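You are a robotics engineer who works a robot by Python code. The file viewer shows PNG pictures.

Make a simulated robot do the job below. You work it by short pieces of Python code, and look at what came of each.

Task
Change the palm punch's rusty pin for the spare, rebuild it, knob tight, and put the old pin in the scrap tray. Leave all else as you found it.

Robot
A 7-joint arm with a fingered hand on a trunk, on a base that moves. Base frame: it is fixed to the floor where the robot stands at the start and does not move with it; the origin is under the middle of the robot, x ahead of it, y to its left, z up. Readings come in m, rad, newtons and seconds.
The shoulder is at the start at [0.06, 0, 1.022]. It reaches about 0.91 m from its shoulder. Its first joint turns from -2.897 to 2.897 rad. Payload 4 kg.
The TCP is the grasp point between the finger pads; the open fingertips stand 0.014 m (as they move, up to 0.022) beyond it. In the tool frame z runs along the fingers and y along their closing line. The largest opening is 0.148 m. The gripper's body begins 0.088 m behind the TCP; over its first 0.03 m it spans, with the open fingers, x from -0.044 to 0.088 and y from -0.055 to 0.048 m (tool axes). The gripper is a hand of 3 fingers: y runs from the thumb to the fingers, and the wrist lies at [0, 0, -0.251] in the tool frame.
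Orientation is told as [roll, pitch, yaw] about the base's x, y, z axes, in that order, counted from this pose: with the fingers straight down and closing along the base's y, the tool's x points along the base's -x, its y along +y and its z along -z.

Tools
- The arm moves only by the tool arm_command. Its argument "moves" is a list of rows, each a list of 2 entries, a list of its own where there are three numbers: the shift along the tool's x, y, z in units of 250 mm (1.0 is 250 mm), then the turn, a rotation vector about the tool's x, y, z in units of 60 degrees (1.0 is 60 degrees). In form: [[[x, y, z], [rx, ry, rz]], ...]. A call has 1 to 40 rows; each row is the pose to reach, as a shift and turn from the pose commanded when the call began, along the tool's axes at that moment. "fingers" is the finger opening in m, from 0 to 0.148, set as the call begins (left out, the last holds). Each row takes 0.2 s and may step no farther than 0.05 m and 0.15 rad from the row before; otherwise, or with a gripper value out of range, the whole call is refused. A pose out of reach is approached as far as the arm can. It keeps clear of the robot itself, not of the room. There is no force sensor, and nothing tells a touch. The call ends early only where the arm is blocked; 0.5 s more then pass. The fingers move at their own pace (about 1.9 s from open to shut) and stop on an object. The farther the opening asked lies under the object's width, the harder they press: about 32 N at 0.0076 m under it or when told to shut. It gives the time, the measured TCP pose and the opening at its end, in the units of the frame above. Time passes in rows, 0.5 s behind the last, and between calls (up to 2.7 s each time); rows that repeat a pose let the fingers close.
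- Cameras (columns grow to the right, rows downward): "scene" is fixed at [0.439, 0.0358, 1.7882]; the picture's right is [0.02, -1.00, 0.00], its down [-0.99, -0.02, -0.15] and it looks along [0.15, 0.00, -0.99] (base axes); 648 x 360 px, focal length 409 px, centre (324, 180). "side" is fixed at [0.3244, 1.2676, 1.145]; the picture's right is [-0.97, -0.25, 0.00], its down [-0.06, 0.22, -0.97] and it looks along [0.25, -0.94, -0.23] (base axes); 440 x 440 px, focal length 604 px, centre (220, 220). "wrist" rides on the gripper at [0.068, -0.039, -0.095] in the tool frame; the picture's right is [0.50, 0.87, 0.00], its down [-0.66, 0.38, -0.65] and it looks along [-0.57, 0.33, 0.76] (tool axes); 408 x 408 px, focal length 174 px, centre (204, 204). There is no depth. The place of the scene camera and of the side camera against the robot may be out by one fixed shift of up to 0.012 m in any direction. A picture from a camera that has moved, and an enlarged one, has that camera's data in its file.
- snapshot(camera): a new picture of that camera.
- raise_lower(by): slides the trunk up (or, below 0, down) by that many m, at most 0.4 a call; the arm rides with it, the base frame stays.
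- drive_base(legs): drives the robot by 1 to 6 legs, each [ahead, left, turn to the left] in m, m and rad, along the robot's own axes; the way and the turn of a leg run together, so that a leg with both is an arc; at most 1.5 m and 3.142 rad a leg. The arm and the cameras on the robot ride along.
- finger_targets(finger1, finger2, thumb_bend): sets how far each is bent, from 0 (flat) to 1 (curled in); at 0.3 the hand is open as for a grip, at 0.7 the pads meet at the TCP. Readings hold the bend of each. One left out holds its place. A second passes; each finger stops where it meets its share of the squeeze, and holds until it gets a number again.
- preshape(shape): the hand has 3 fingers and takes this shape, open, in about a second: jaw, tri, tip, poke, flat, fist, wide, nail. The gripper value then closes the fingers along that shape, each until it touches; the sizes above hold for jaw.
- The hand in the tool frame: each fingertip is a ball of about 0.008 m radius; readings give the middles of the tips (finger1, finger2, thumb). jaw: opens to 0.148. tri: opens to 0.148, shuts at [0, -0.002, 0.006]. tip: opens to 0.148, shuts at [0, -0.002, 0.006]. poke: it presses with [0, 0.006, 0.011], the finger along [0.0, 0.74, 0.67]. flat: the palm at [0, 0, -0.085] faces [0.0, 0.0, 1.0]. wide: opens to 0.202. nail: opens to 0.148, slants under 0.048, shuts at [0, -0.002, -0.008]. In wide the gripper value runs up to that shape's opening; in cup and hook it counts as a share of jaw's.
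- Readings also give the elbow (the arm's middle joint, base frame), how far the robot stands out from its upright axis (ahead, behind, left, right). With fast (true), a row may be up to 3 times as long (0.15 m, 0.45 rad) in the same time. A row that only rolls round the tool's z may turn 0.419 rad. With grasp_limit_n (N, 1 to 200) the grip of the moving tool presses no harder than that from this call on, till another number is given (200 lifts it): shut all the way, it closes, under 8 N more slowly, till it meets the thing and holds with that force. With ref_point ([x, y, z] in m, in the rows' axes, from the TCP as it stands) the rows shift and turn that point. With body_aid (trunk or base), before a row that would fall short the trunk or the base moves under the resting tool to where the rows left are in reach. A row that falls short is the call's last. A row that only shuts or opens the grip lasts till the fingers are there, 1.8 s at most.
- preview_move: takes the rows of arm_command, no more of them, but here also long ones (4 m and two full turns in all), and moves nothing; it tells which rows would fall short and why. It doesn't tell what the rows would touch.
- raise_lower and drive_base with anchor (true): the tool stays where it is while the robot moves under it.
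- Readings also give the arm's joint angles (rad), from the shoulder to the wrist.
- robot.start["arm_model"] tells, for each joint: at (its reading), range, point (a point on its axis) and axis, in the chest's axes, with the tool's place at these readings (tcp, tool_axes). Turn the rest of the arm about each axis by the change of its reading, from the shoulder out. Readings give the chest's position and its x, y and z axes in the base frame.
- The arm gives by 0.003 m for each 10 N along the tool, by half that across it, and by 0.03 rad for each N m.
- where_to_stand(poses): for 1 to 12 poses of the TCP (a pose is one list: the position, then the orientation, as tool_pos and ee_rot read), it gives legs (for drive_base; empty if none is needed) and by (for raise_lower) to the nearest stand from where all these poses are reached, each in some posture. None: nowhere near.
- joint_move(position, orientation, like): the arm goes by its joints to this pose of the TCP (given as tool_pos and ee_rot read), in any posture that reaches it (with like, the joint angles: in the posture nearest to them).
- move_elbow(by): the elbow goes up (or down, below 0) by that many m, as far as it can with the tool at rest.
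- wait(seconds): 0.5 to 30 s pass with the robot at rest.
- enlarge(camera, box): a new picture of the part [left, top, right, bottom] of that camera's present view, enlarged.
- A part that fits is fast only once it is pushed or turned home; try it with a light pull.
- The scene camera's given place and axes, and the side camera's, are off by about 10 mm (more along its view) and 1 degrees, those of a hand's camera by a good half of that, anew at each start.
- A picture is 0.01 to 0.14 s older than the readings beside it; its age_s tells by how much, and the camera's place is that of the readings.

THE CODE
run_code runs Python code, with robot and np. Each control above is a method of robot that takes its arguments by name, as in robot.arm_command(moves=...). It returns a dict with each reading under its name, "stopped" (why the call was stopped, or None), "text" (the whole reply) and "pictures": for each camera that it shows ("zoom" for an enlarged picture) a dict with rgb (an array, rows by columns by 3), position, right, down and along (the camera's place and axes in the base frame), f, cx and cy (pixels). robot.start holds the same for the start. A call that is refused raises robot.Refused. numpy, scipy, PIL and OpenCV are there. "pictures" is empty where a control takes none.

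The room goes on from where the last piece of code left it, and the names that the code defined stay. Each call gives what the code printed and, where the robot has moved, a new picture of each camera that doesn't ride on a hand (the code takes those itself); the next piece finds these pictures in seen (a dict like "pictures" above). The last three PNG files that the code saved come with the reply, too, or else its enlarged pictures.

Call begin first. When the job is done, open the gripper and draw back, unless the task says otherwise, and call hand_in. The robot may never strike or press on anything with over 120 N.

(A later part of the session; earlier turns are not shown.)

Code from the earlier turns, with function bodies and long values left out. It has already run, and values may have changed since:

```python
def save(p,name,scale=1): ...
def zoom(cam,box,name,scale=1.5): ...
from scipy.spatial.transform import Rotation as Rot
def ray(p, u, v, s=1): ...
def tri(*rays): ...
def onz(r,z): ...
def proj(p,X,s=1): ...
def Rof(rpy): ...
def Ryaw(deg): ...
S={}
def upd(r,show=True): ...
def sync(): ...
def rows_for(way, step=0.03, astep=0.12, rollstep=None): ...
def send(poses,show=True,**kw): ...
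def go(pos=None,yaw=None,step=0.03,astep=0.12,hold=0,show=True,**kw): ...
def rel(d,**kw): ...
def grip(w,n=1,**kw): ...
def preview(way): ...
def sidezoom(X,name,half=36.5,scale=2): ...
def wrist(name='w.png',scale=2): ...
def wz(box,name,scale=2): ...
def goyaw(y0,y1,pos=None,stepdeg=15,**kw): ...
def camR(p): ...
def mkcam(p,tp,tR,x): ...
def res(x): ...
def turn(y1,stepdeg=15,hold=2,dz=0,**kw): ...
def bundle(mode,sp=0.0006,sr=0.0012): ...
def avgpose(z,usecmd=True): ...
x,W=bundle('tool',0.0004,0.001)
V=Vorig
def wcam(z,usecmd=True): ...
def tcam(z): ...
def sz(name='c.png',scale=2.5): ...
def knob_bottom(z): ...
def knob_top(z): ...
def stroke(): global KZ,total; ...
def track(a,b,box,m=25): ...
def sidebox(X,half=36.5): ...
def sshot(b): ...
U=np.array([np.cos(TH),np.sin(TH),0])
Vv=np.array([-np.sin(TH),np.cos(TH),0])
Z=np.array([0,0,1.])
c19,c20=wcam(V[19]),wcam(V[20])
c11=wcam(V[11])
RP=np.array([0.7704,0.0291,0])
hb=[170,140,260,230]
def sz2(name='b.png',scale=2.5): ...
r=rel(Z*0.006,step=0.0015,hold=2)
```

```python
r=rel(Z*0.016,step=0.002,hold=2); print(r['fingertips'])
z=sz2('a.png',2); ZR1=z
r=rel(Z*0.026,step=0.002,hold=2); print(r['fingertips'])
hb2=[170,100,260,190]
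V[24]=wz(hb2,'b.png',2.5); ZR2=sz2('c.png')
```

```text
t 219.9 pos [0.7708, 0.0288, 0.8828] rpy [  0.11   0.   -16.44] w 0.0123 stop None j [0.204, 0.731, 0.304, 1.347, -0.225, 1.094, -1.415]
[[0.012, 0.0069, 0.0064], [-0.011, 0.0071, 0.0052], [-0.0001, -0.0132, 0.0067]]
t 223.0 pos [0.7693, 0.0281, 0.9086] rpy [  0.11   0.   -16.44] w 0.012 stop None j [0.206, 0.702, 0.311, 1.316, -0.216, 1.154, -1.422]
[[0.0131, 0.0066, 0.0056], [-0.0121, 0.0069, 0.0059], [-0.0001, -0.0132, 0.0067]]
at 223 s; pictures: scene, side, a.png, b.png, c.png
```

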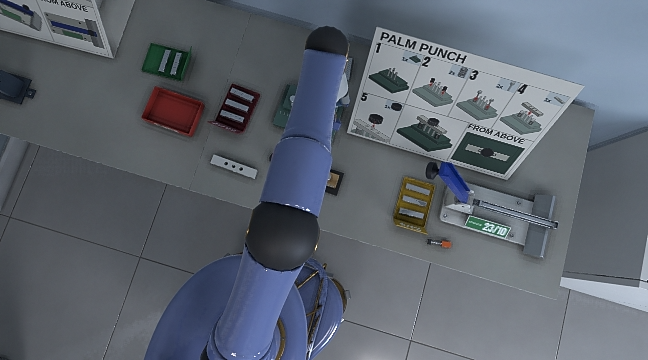

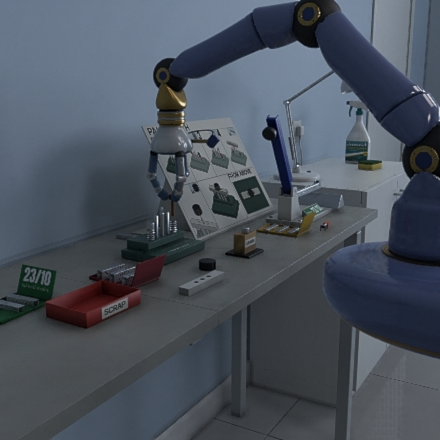

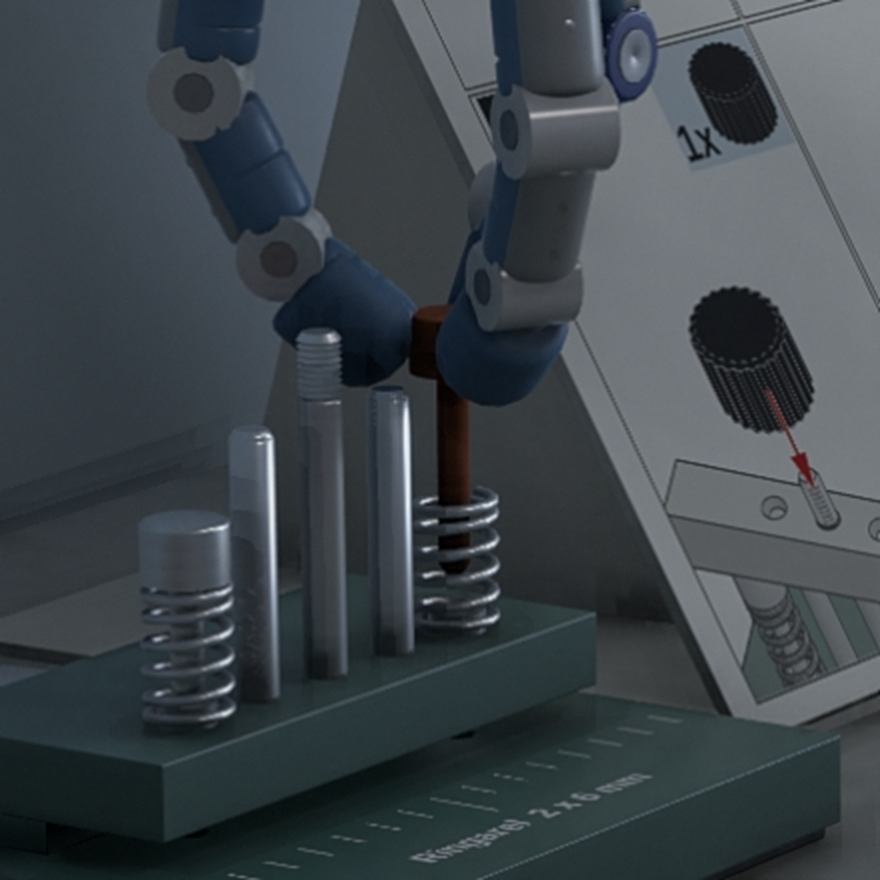

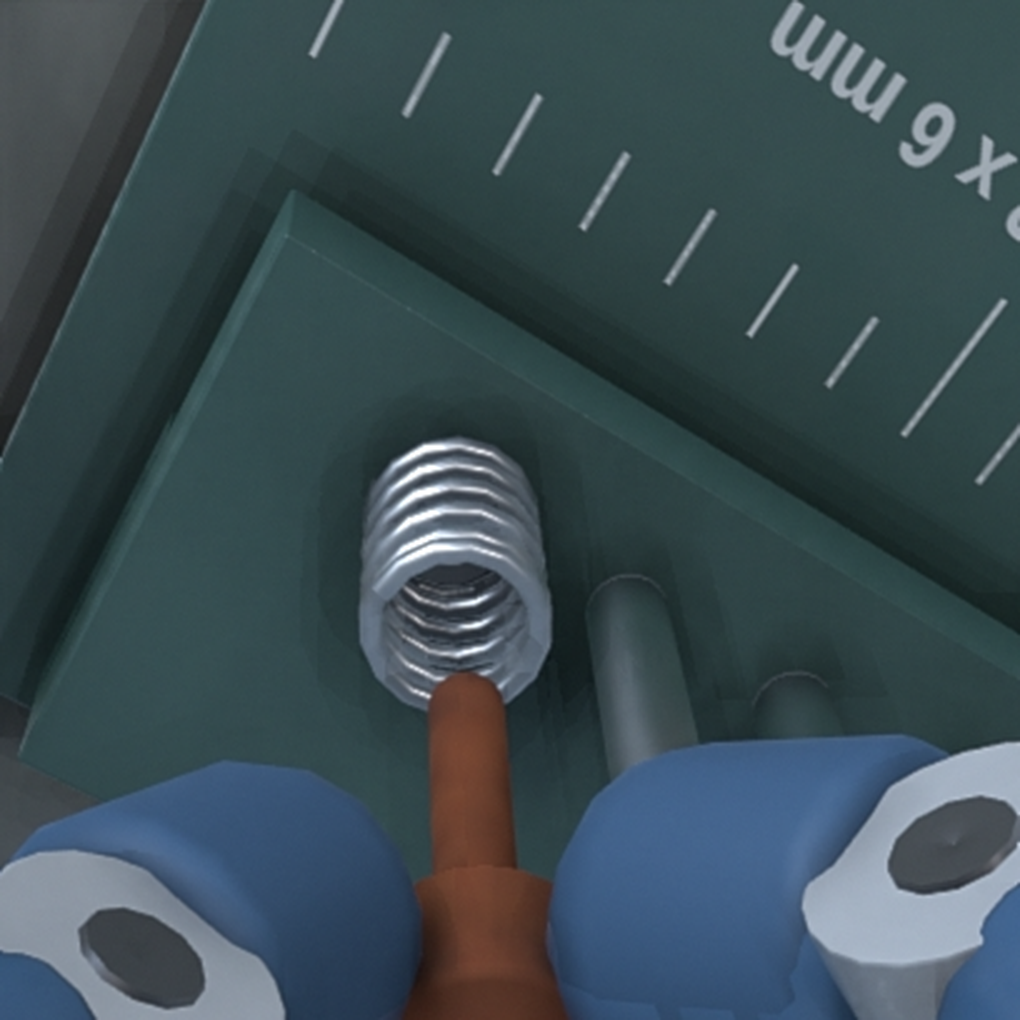

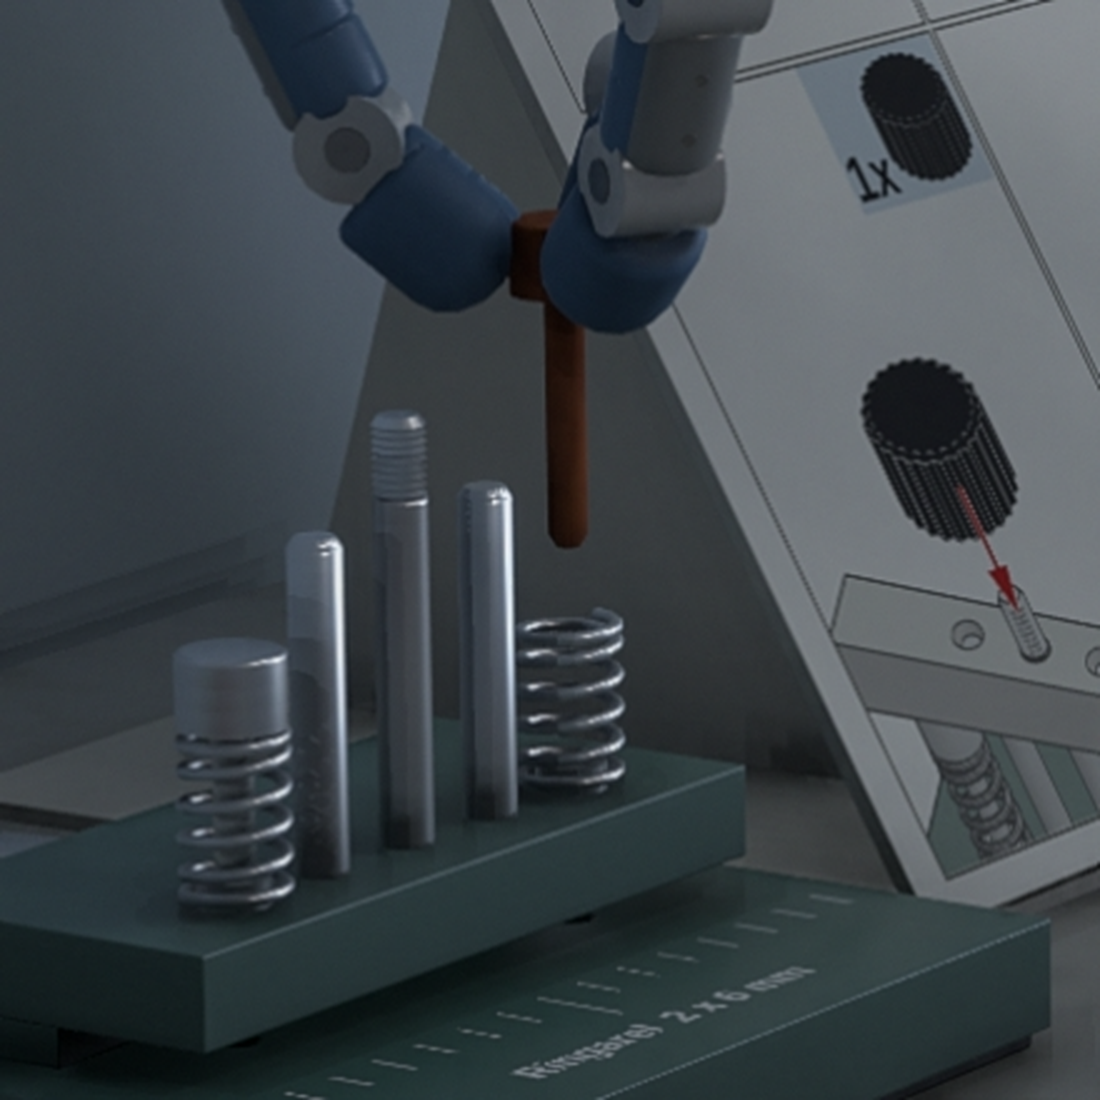

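```python
go(RP+Z*0.96,step=0.012)
TR=np.array([0.778,0.426,0])
go(TR+Z*0.96,step=0.025)
r=go(TR+Z*0.90,step=0.015,hold=1); print(r['fingertips'])
V[25]=wz([60,0,348,288],'a.png',2.5)
z=zoom('side',[30,200,190,360],'b.png',2)
```

```text
t 224.5 pos [0.7701, 0.0301, 0.9595] rpy [  0.11  -0.11 -16.44] w 0.0121 stop None j [0.206, 0.656, 0.321, 1.23, -0.201, 1.283, -1.435]
t 228.2 pos [0.7782, 0.427, 0.9589] rpy [  0.     0.   -16.44] w 0.0127 stop None j [-0.525, 0.826, 0.367, 0.939, -0.272, 1.415, -0.721]
t 229.4 pos [0.7779, 0.4268, 0.8993] rpy [  0.11   0.   -16.44] w 0.0127 stop None j [-0.511, 0.855, 0.356, 1.075, -0.281, 1.253, -0.703]
[[0.0138, 0.0067, 0.0045], [-0.0121, 0.0069, 0.0059], [0.0, -0.0126, 0.0056]]
at 229 s; pictures: scene, side, a.png, b.png
```

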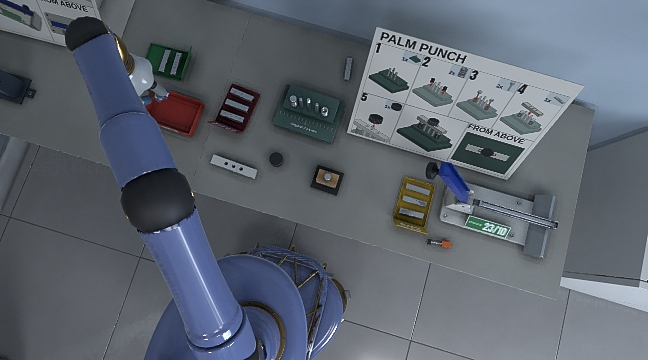

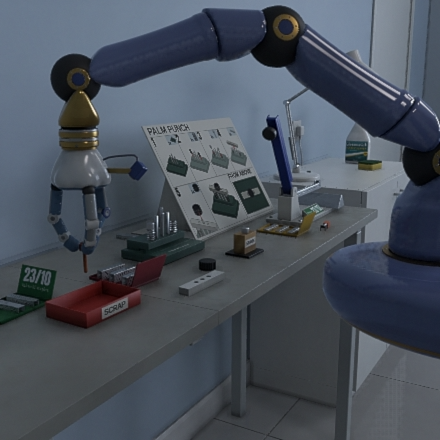

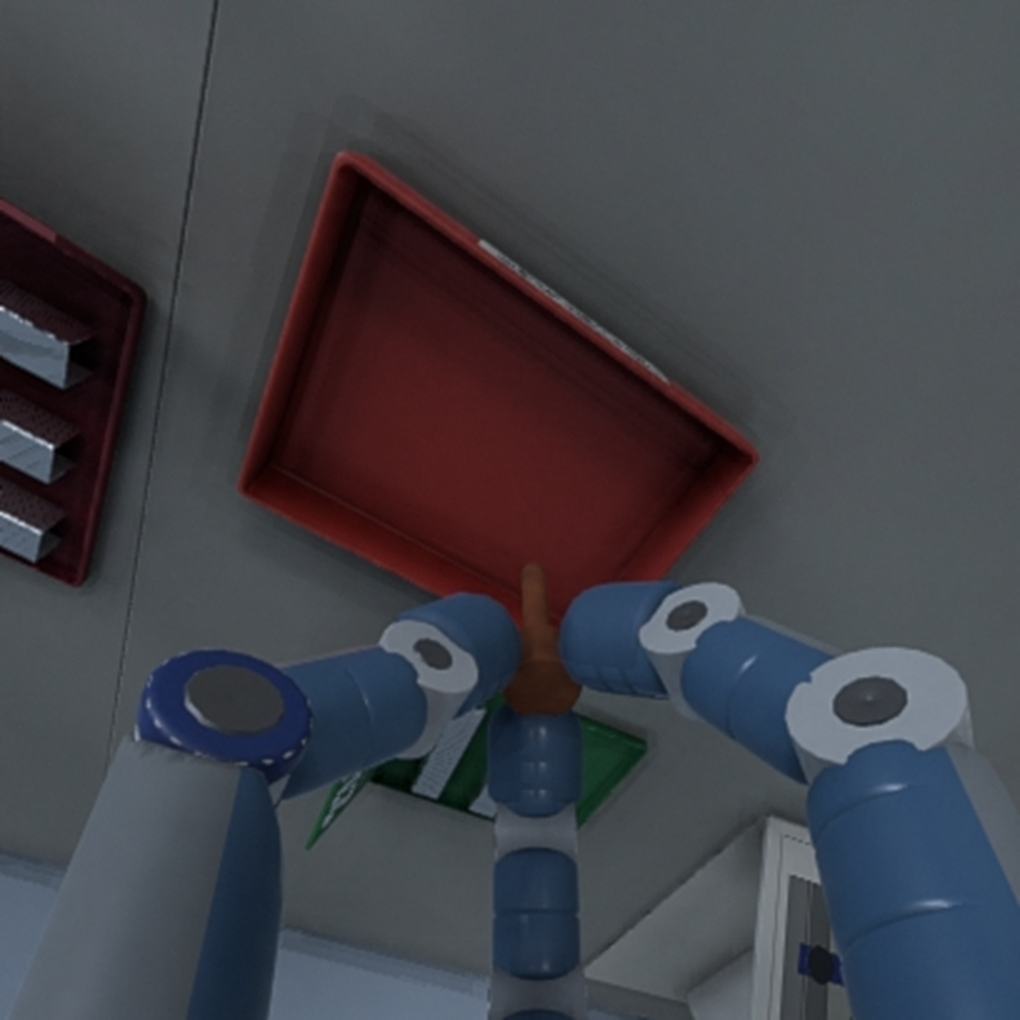

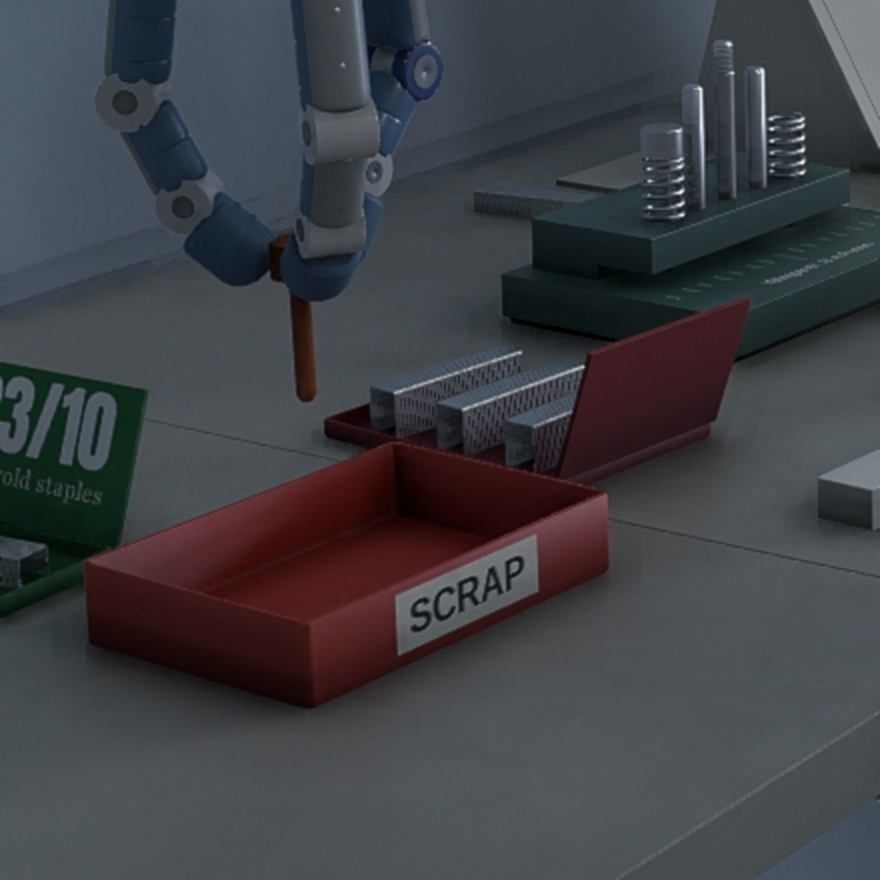

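```python
c=wcam(V[25]); cs=[onz(ray(c,*uv,2.5),0.806) for uv in [(343,157),(757,458),(239,490)]]; print(cs)
TC=(cs[1]+cs[2])/2; TC[2]=0; print(TC)
Rt=Rot.from_rotvec(U*np.radians(25)).as_matrix()@Ryaw(-16.44); print(Rt[:,2],Vv)
tip=TC+Vv*0.026+Z*0.7865; pos=tip-Rt[:,2]*0.052; print(pos)
print(preview([(pos+Z*0.04,Rt),(pos,Rt)]))
send(rows_for([(pos+Z*0.05,Rt)],0.015,0.08))
send(rows_for([(pos,Rt),(pos,Rt)],0.008,0.08))
V[26]=wz([60,0,348,288],'a.png',2)
z=zoom('side',[30,200,190,360],'b.png',2)
```

```text
[array([0.7105, 0.3657, 0.806 ]), array([0.7484, 0.4879, 0.806 ]), array([0.7941, 0.339 , 0.806 ])]
[0.7712 0.4134 0.    ]
[ 0.1196  0.4053 -0.9063] [0.283  0.9591 0.    ]
[0.7724 0.4173 0.8336]
every row is in reach
fingertips at the last pose, as now bent (base frame): [[0.762, 0.428, 0.831], [0.786, 0.423, 0.831], [0.77, 0.408, 0.823]]
t 231.1 pos [0.7729, 0.4179, 0.8843] rpy [ 24.98  -0.4  -16.1 ] w 0.0122 stop None j [-0.113, 0.74, 0.623, 1.527, -0.066, 0.721, -0.956]
t 232.8 pos [0.7725, 0.4192, 0.8326] rpy [ 24.98  -0.17 -16.21] w 0.0122 stop None j [-0.129, 0.824, 0.595, 1.559, -0.093, 0.618, -0.972]
at 233 s; pictures: scene, side, a.png, b.png
```

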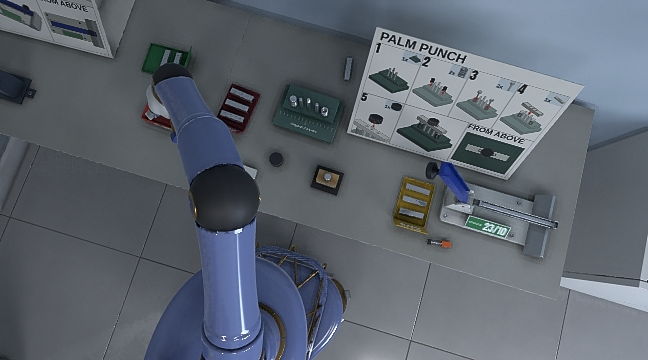

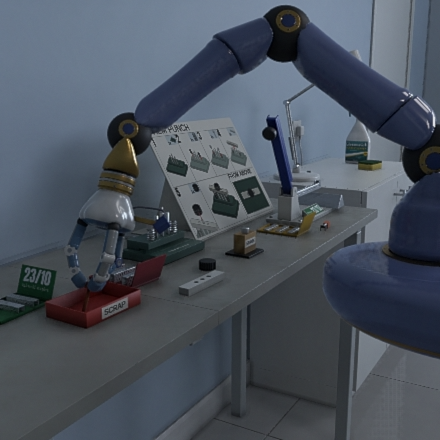

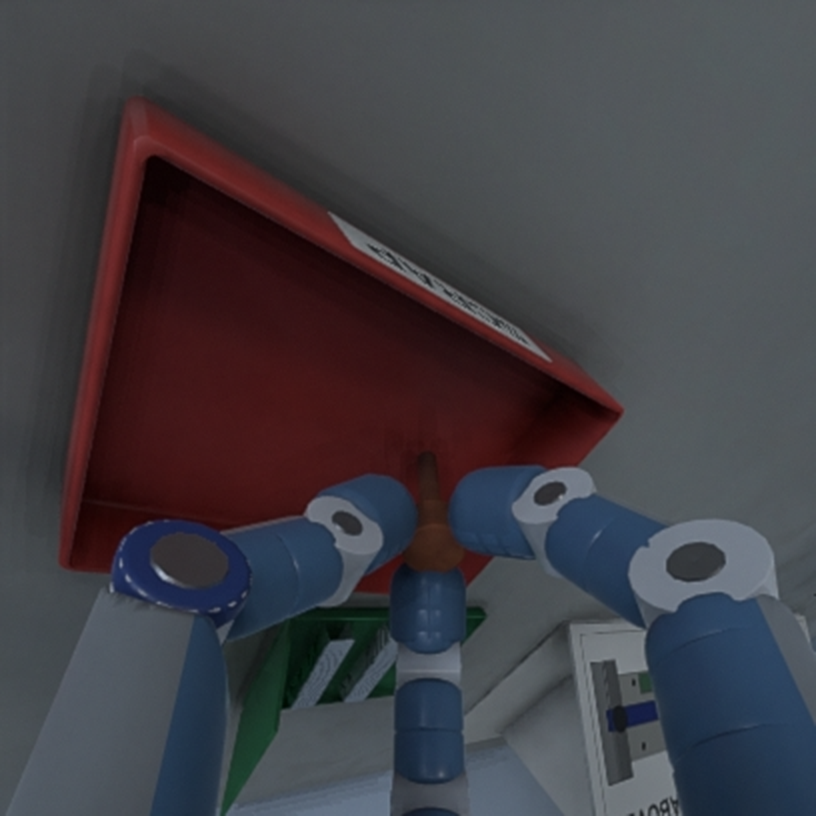

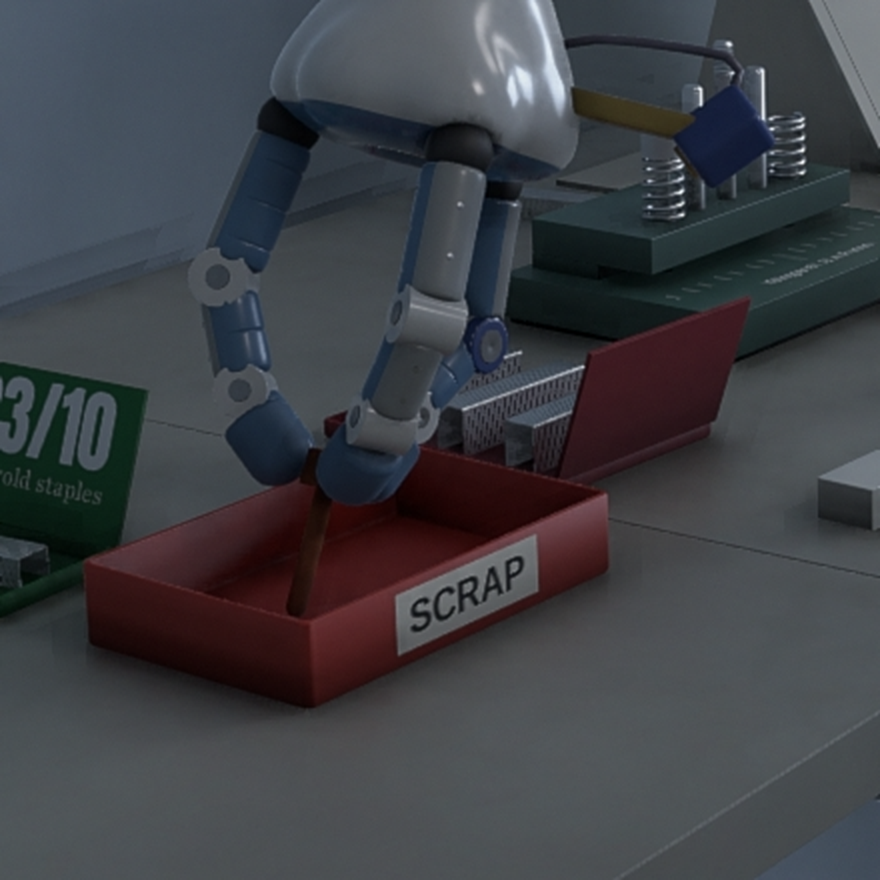

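```python
rel(-Z*0.002,hold=1)
grip(0.036,6)
send(rows_for([(S['Pc']+Z*0.04,Rt),(TC+Z*0.93,Ryaw(-16.44))],0.015,0.1))
V[27]=wz([60,0,348,288],'a.png',2)
go((0.66,0.12,0.93),step=0.03)
z=zoom('scene',[120,70,228,145],'b.png',1.5)
```

```text
t 233.3 pos [0.7735, 0.4192, 0.8309] rpy [ 24.98  -0.17 -16.21] w 0.0122 stop None j [-0.129, 0.826, 0.595, 1.559, -0.093, 0.614, -0.972]
t 235.7 pos [0.7734, 0.4191, 0.8311] rpy [ 25.04  -0.29 -16.33] w 0.0351 stop None j [-0.129, 0.826, 0.595, 1.559, -0.093, 0.614, -0.972]
t 237.8 pos [0.7714, 0.4143, 0.9308] rpy [ -0.06   0.06 -16.73] w 0.0354 stop None j [-0.468, 0.799, 0.401, 1.091, -0.293, 1.304, -0.703]
t 240.5 pos [0.6594, 0.1198, 0.929] rpy [ -0.06  -0.23 -16.62] w 0.0354 stop None j [0.188, 0.321, 0.368, 1.868, -0.138, 0.974, -1.302]
at 240 s; pictures: scene, side, a.png, b.png
```

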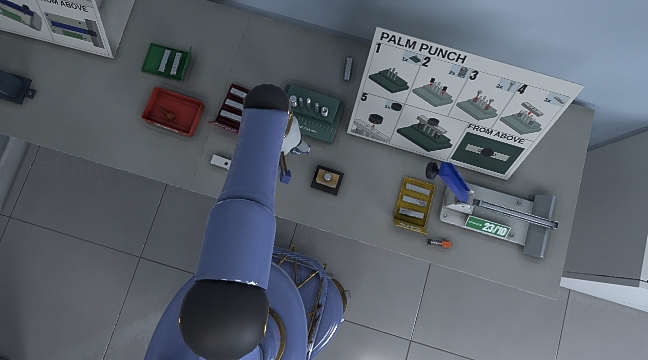

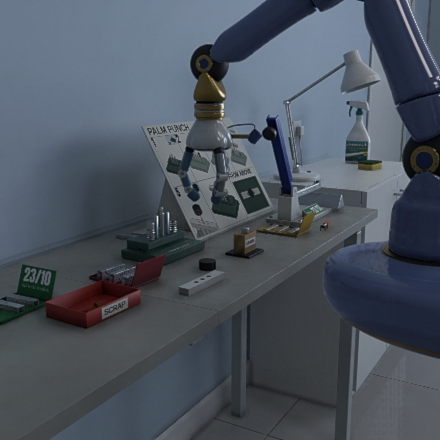

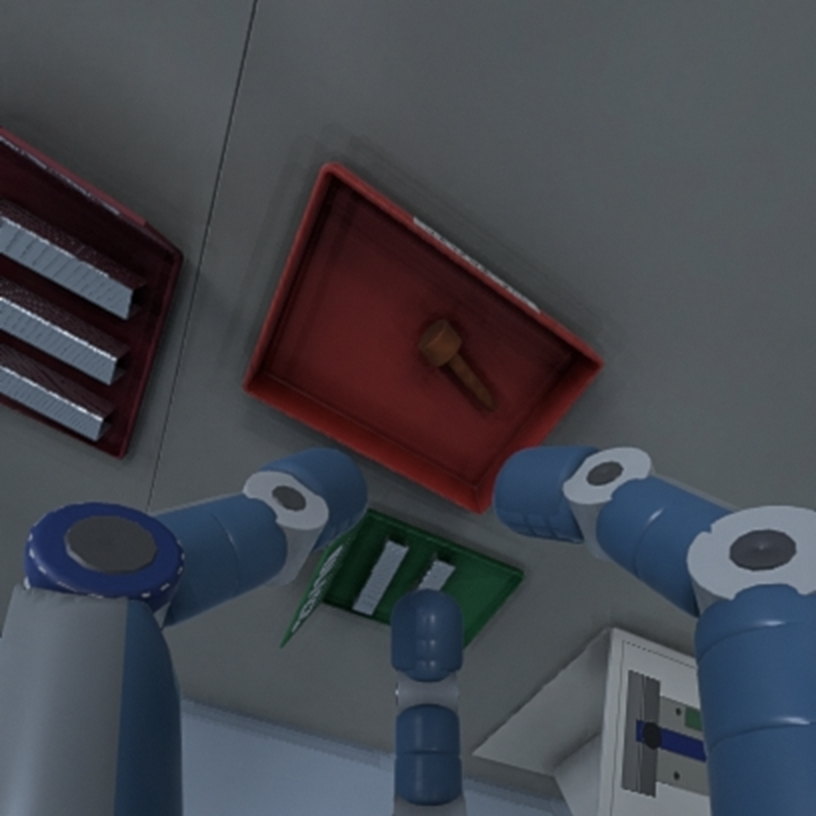

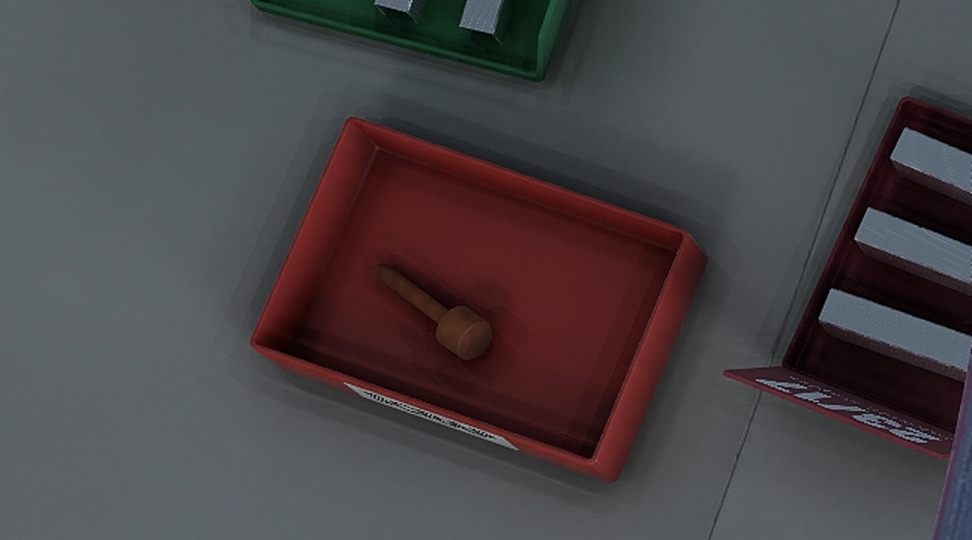

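```python
SP=np.array([0.6096,0.0175,0]); S['yaw']=-16.44
go(SP+Z*0.90,yaw=-16.44,step=0.025,fingers=0.032)
go(SP+Z*0.86,step=0.01)
r=go(SP+Z*0.8435,step=0.004,hold=2); print(r['fingertips'])
V[28]=wz(hb,'a.png',2.5)
def sz3(name='b.png',scale=2.5): return zoom('side',[208,185,281,258],name,scale)
z=sz3()
c=tcam(V[28]); c21=tcam(V[21])
print('ref pin in tool',onz(ray(c21,467,617,2.5),0.0017))
```

```text
t 242.0 pos [0.607, 0.0163, 0.8998] rpy [ -0.06  -0.17 -16.62] w 0.0317 stop None j [0.408, 0.304, 0.295, 1.99, -0.115, 0.862, -1.593]
t 243.1 pos [0.609, 0.0168, 0.8601] rpy [ -0.11  -0.17 -16.62] w 0.0317 stop None j [0.391, 0.38, 0.278, 2.025, -0.152, 0.754, -1.562]
t 244.5 pos [0.6093, 0.0172, 0.8439] rpy [ -0.11  -0.17 -16.62] w 0.0317 stop None j [0.38, 0.415, 0.269, 2.035, -0.168, 0.71, -1.546]
[[0.0209, 0.0123, 0.0065], [-0.0207, 0.0118, 0.006], [0.0001, -0.0239, 0.0062]]
ref pin in tool [ 0.0002 -0.0004  0.0017]
at 245 s; pictures: scene, side, a.png, b.png
```

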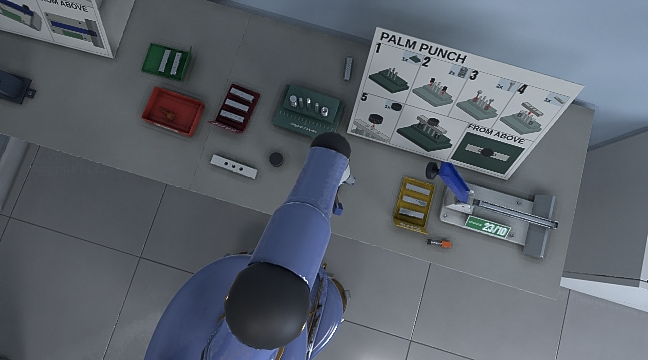

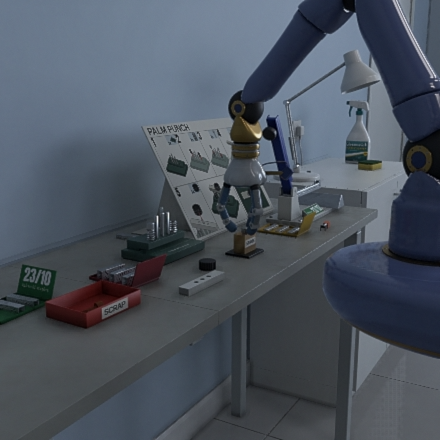

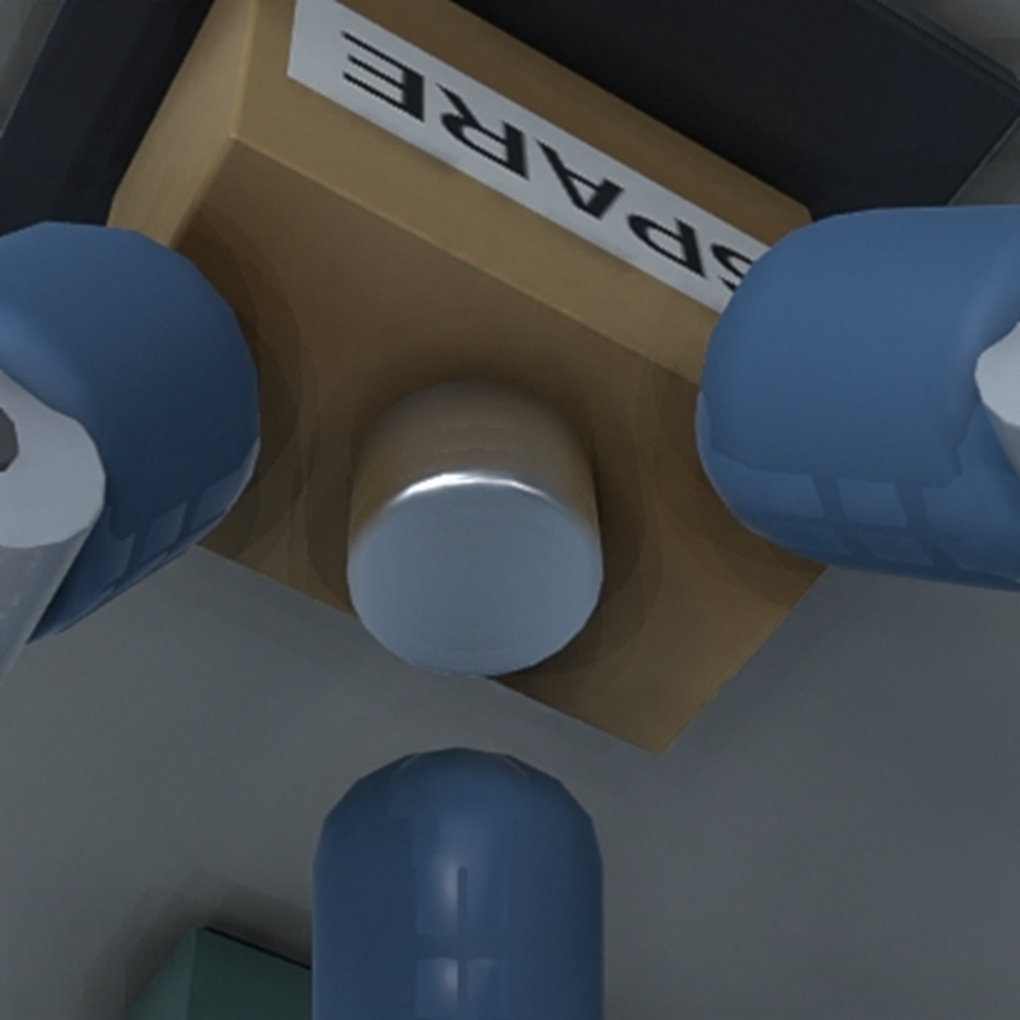

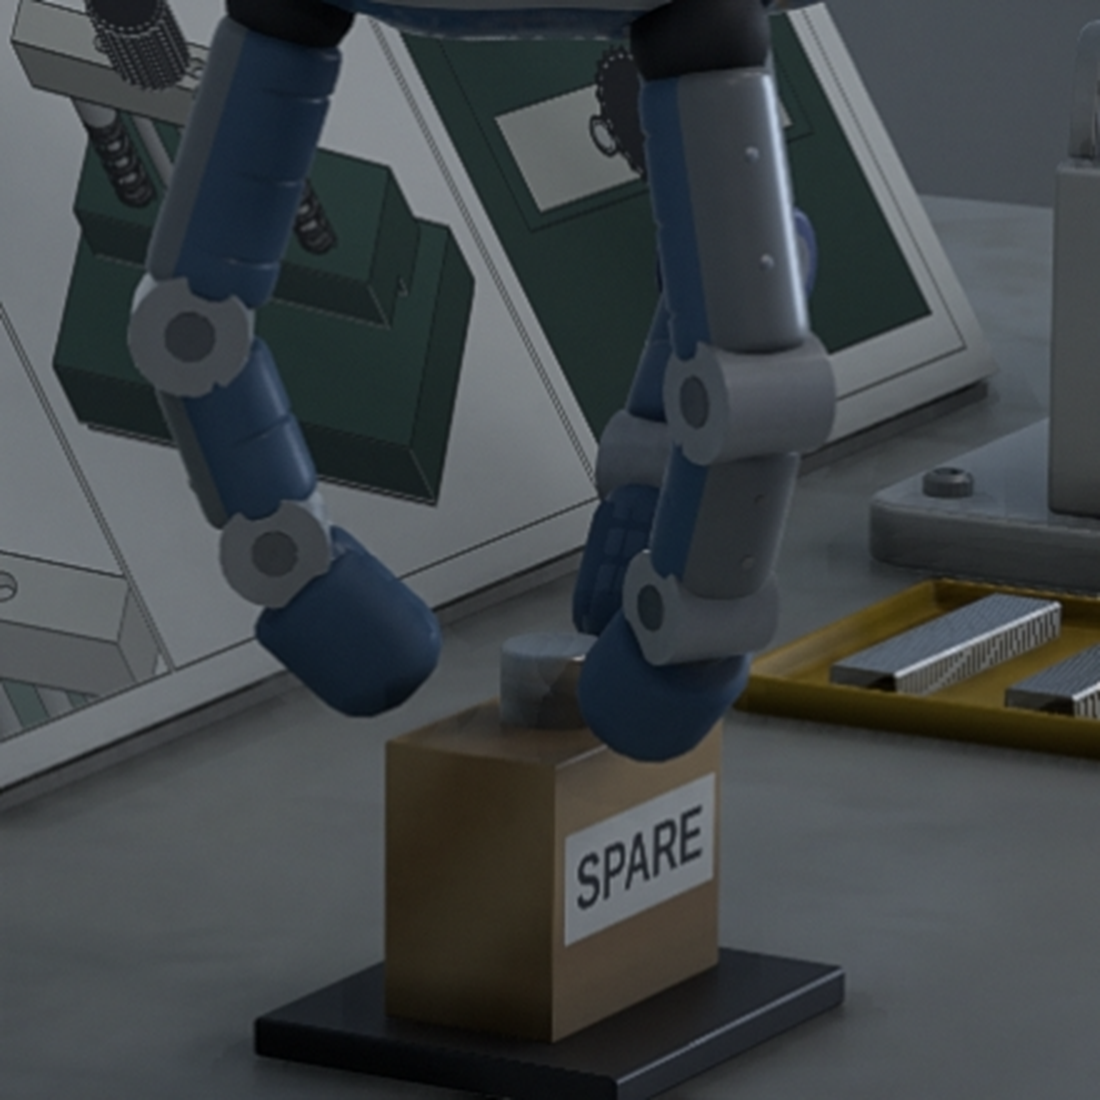

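```python
grip(0.023,3)
SP=np.array([0.6097,0.0170,0])
r=go(SP+Z*0.8412,step=0.001,hold=2); print(r['fingertips'])
V[29]=wz(hb,'a.png',2)
r=grip(0.0,5,grasp_limit_n=8); print(r['fingertips'])
V[30]=wz(hb,'b.png',2); z=sz3('c.png')
```

```text
t 246.1 pos [0.6094, 0.0172, 0.844] rpy [ -0.11  -0.17 -16.62] w 0.0234 stop None j [0.38, 0.415, 0.269, 2.035, -0.168, 0.71, -1.546]
t 247.2 pos [0.6092, 0.0172, 0.8421] rpy [ -0.23  -0.11 -16.56] w 0.0228 stop None j [0.379, 0.419, 0.267, 2.037, -0.171, 0.705, -1.543]
[[0.0165, 0.0094, 0.0042], [-0.0177, 0.0089, 0.0062], [0.0007, -0.0205, 0.0064]]
t 249.0 pos [0.6092, 0.0173, 0.8417] rpy [ -0.11  -0.11 -16.56] w 0.0131 stop None j [0.379, 0.419, 0.267, 2.037, -0.171, 0.705, -1.545]
[[0.0128, 0.0068, 0.0049], [-0.0107, 0.0062, 0.0049], [-0.0002, -0.0123, 0.0057]]
at 249 s; pictures: scene, side, a.png, b.png, c.png
```

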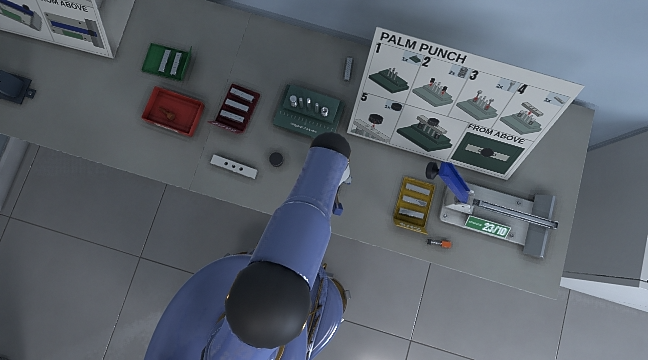

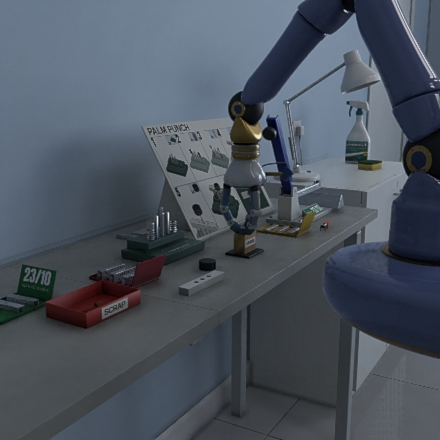

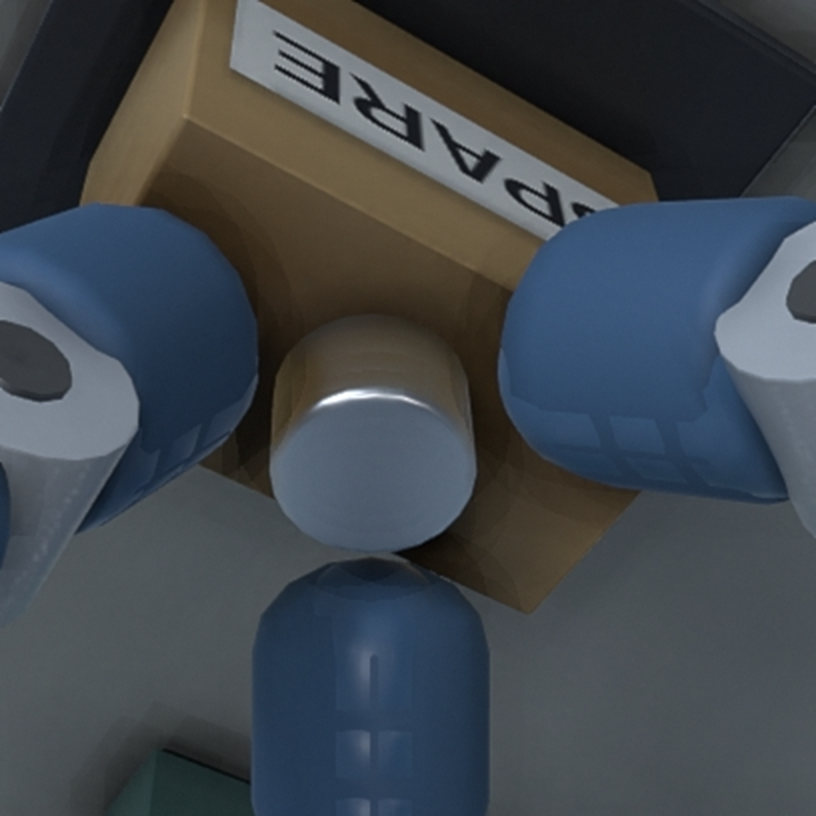

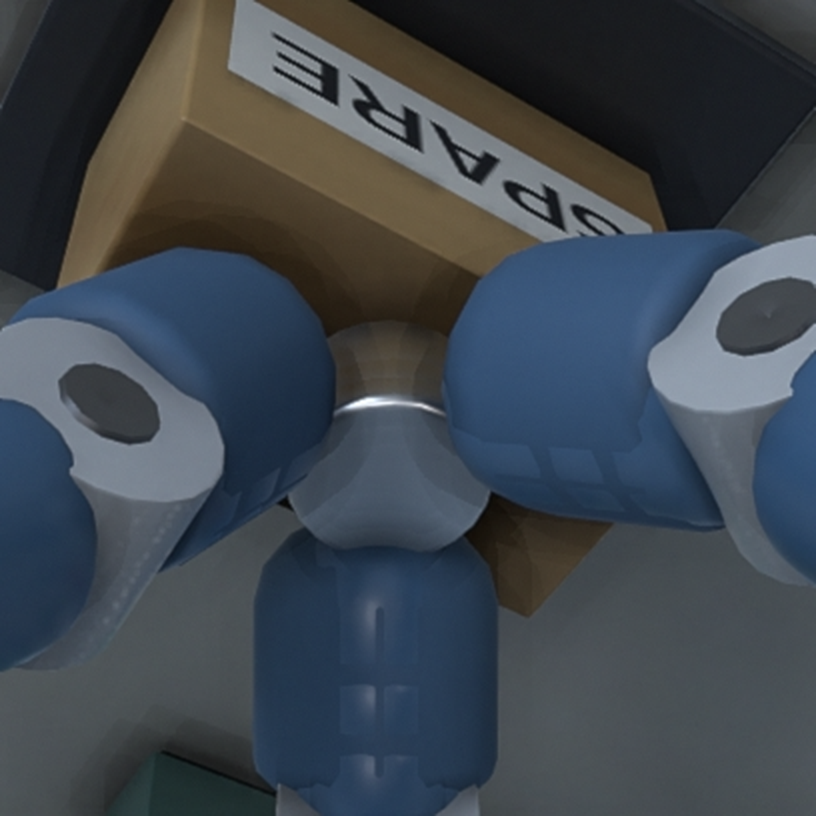

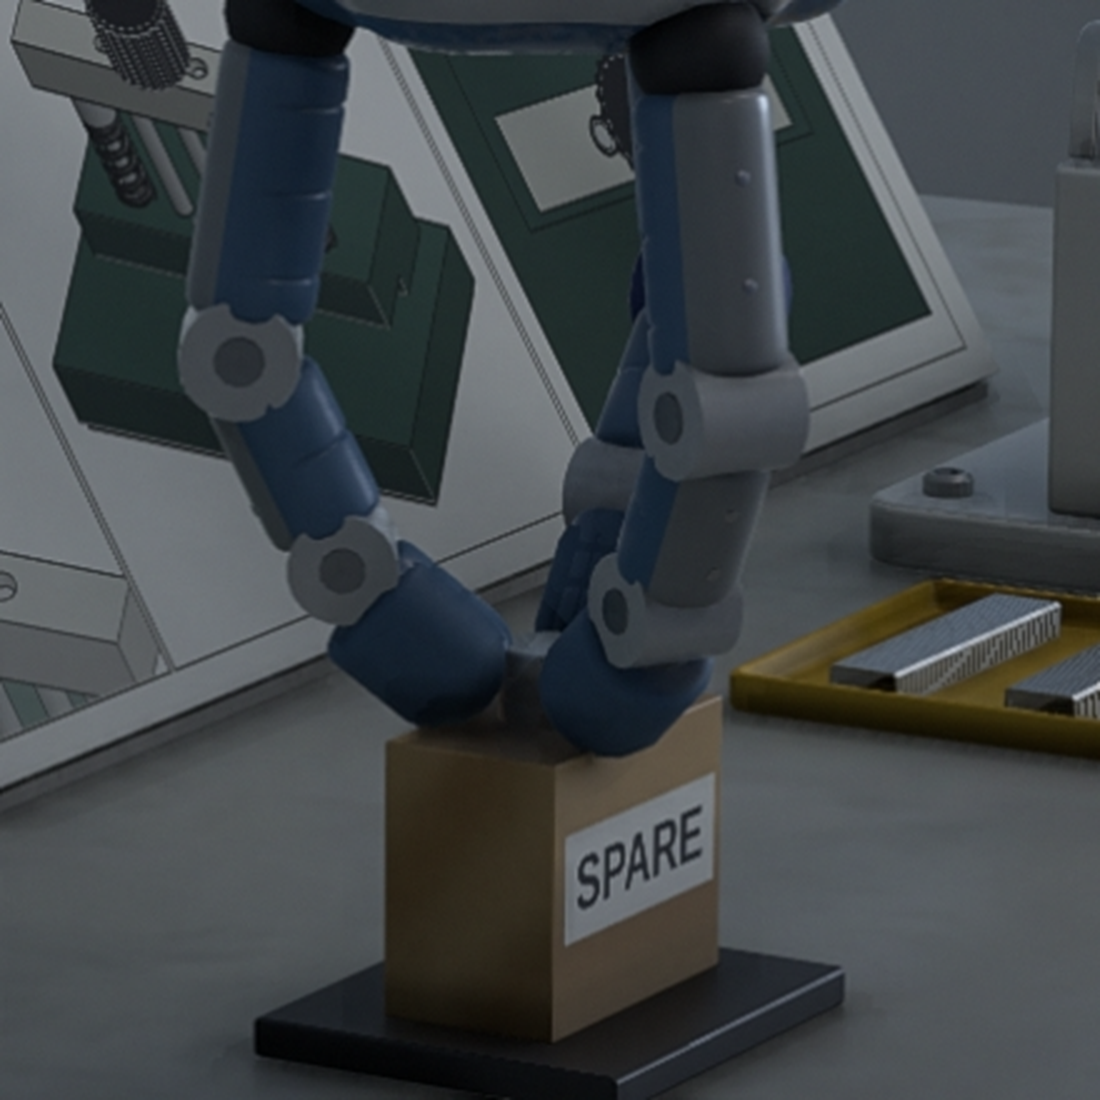

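```python
grip(0.022,3)
SP=np.array([0.6100,0.0160,0])
r=go(SP+Z*0.8402,step=0.001,hold=2); print(r['fingertips'])
V[29]=wz(hb,'a.png',2)
r=grip(0.0,5,grasp_limit_n=8); print(r['fingertips'])
V[30]=wz(hb,'b.png',2); z=sz3('c.png')
```

```text
t 250.6 pos [0.6092, 0.0172, 0.8419] rpy [ -0.11  -0.11 -16.56] w 0.0205 stop None j [0.379, 0.419, 0.267, 2.037, -0.171, 0.705, -1.545]
t 251.6 pos [0.6084, 0.0158, 0.8418] rpy [ -0.11  -0.11 -16.56] w 0.0207 stop None j [0.38, 0.421, 0.267, 2.035, -0.169, 0.705, -1.546]
[[0.015, 0.009, 0.005], [-0.0145, 0.0094, 0.0066], [0.0, -0.0169, 0.006]]
t 252.8 pos [0.6084, 0.0155, 0.8413] rpy [ -0.23  -0.11 -16.56] w 0.0148 stop None j [0.38, 0.421, 0.267, 2.035, -0.171, 0.703, -1.546]
[[0.012, 0.0063, 0.0048], [-0.0123, 0.0068, 0.0054], [0.0001, -0.0129, 0.0048]]
at 253 s; pictures: scene, side, a.png, b.png, c.png
```

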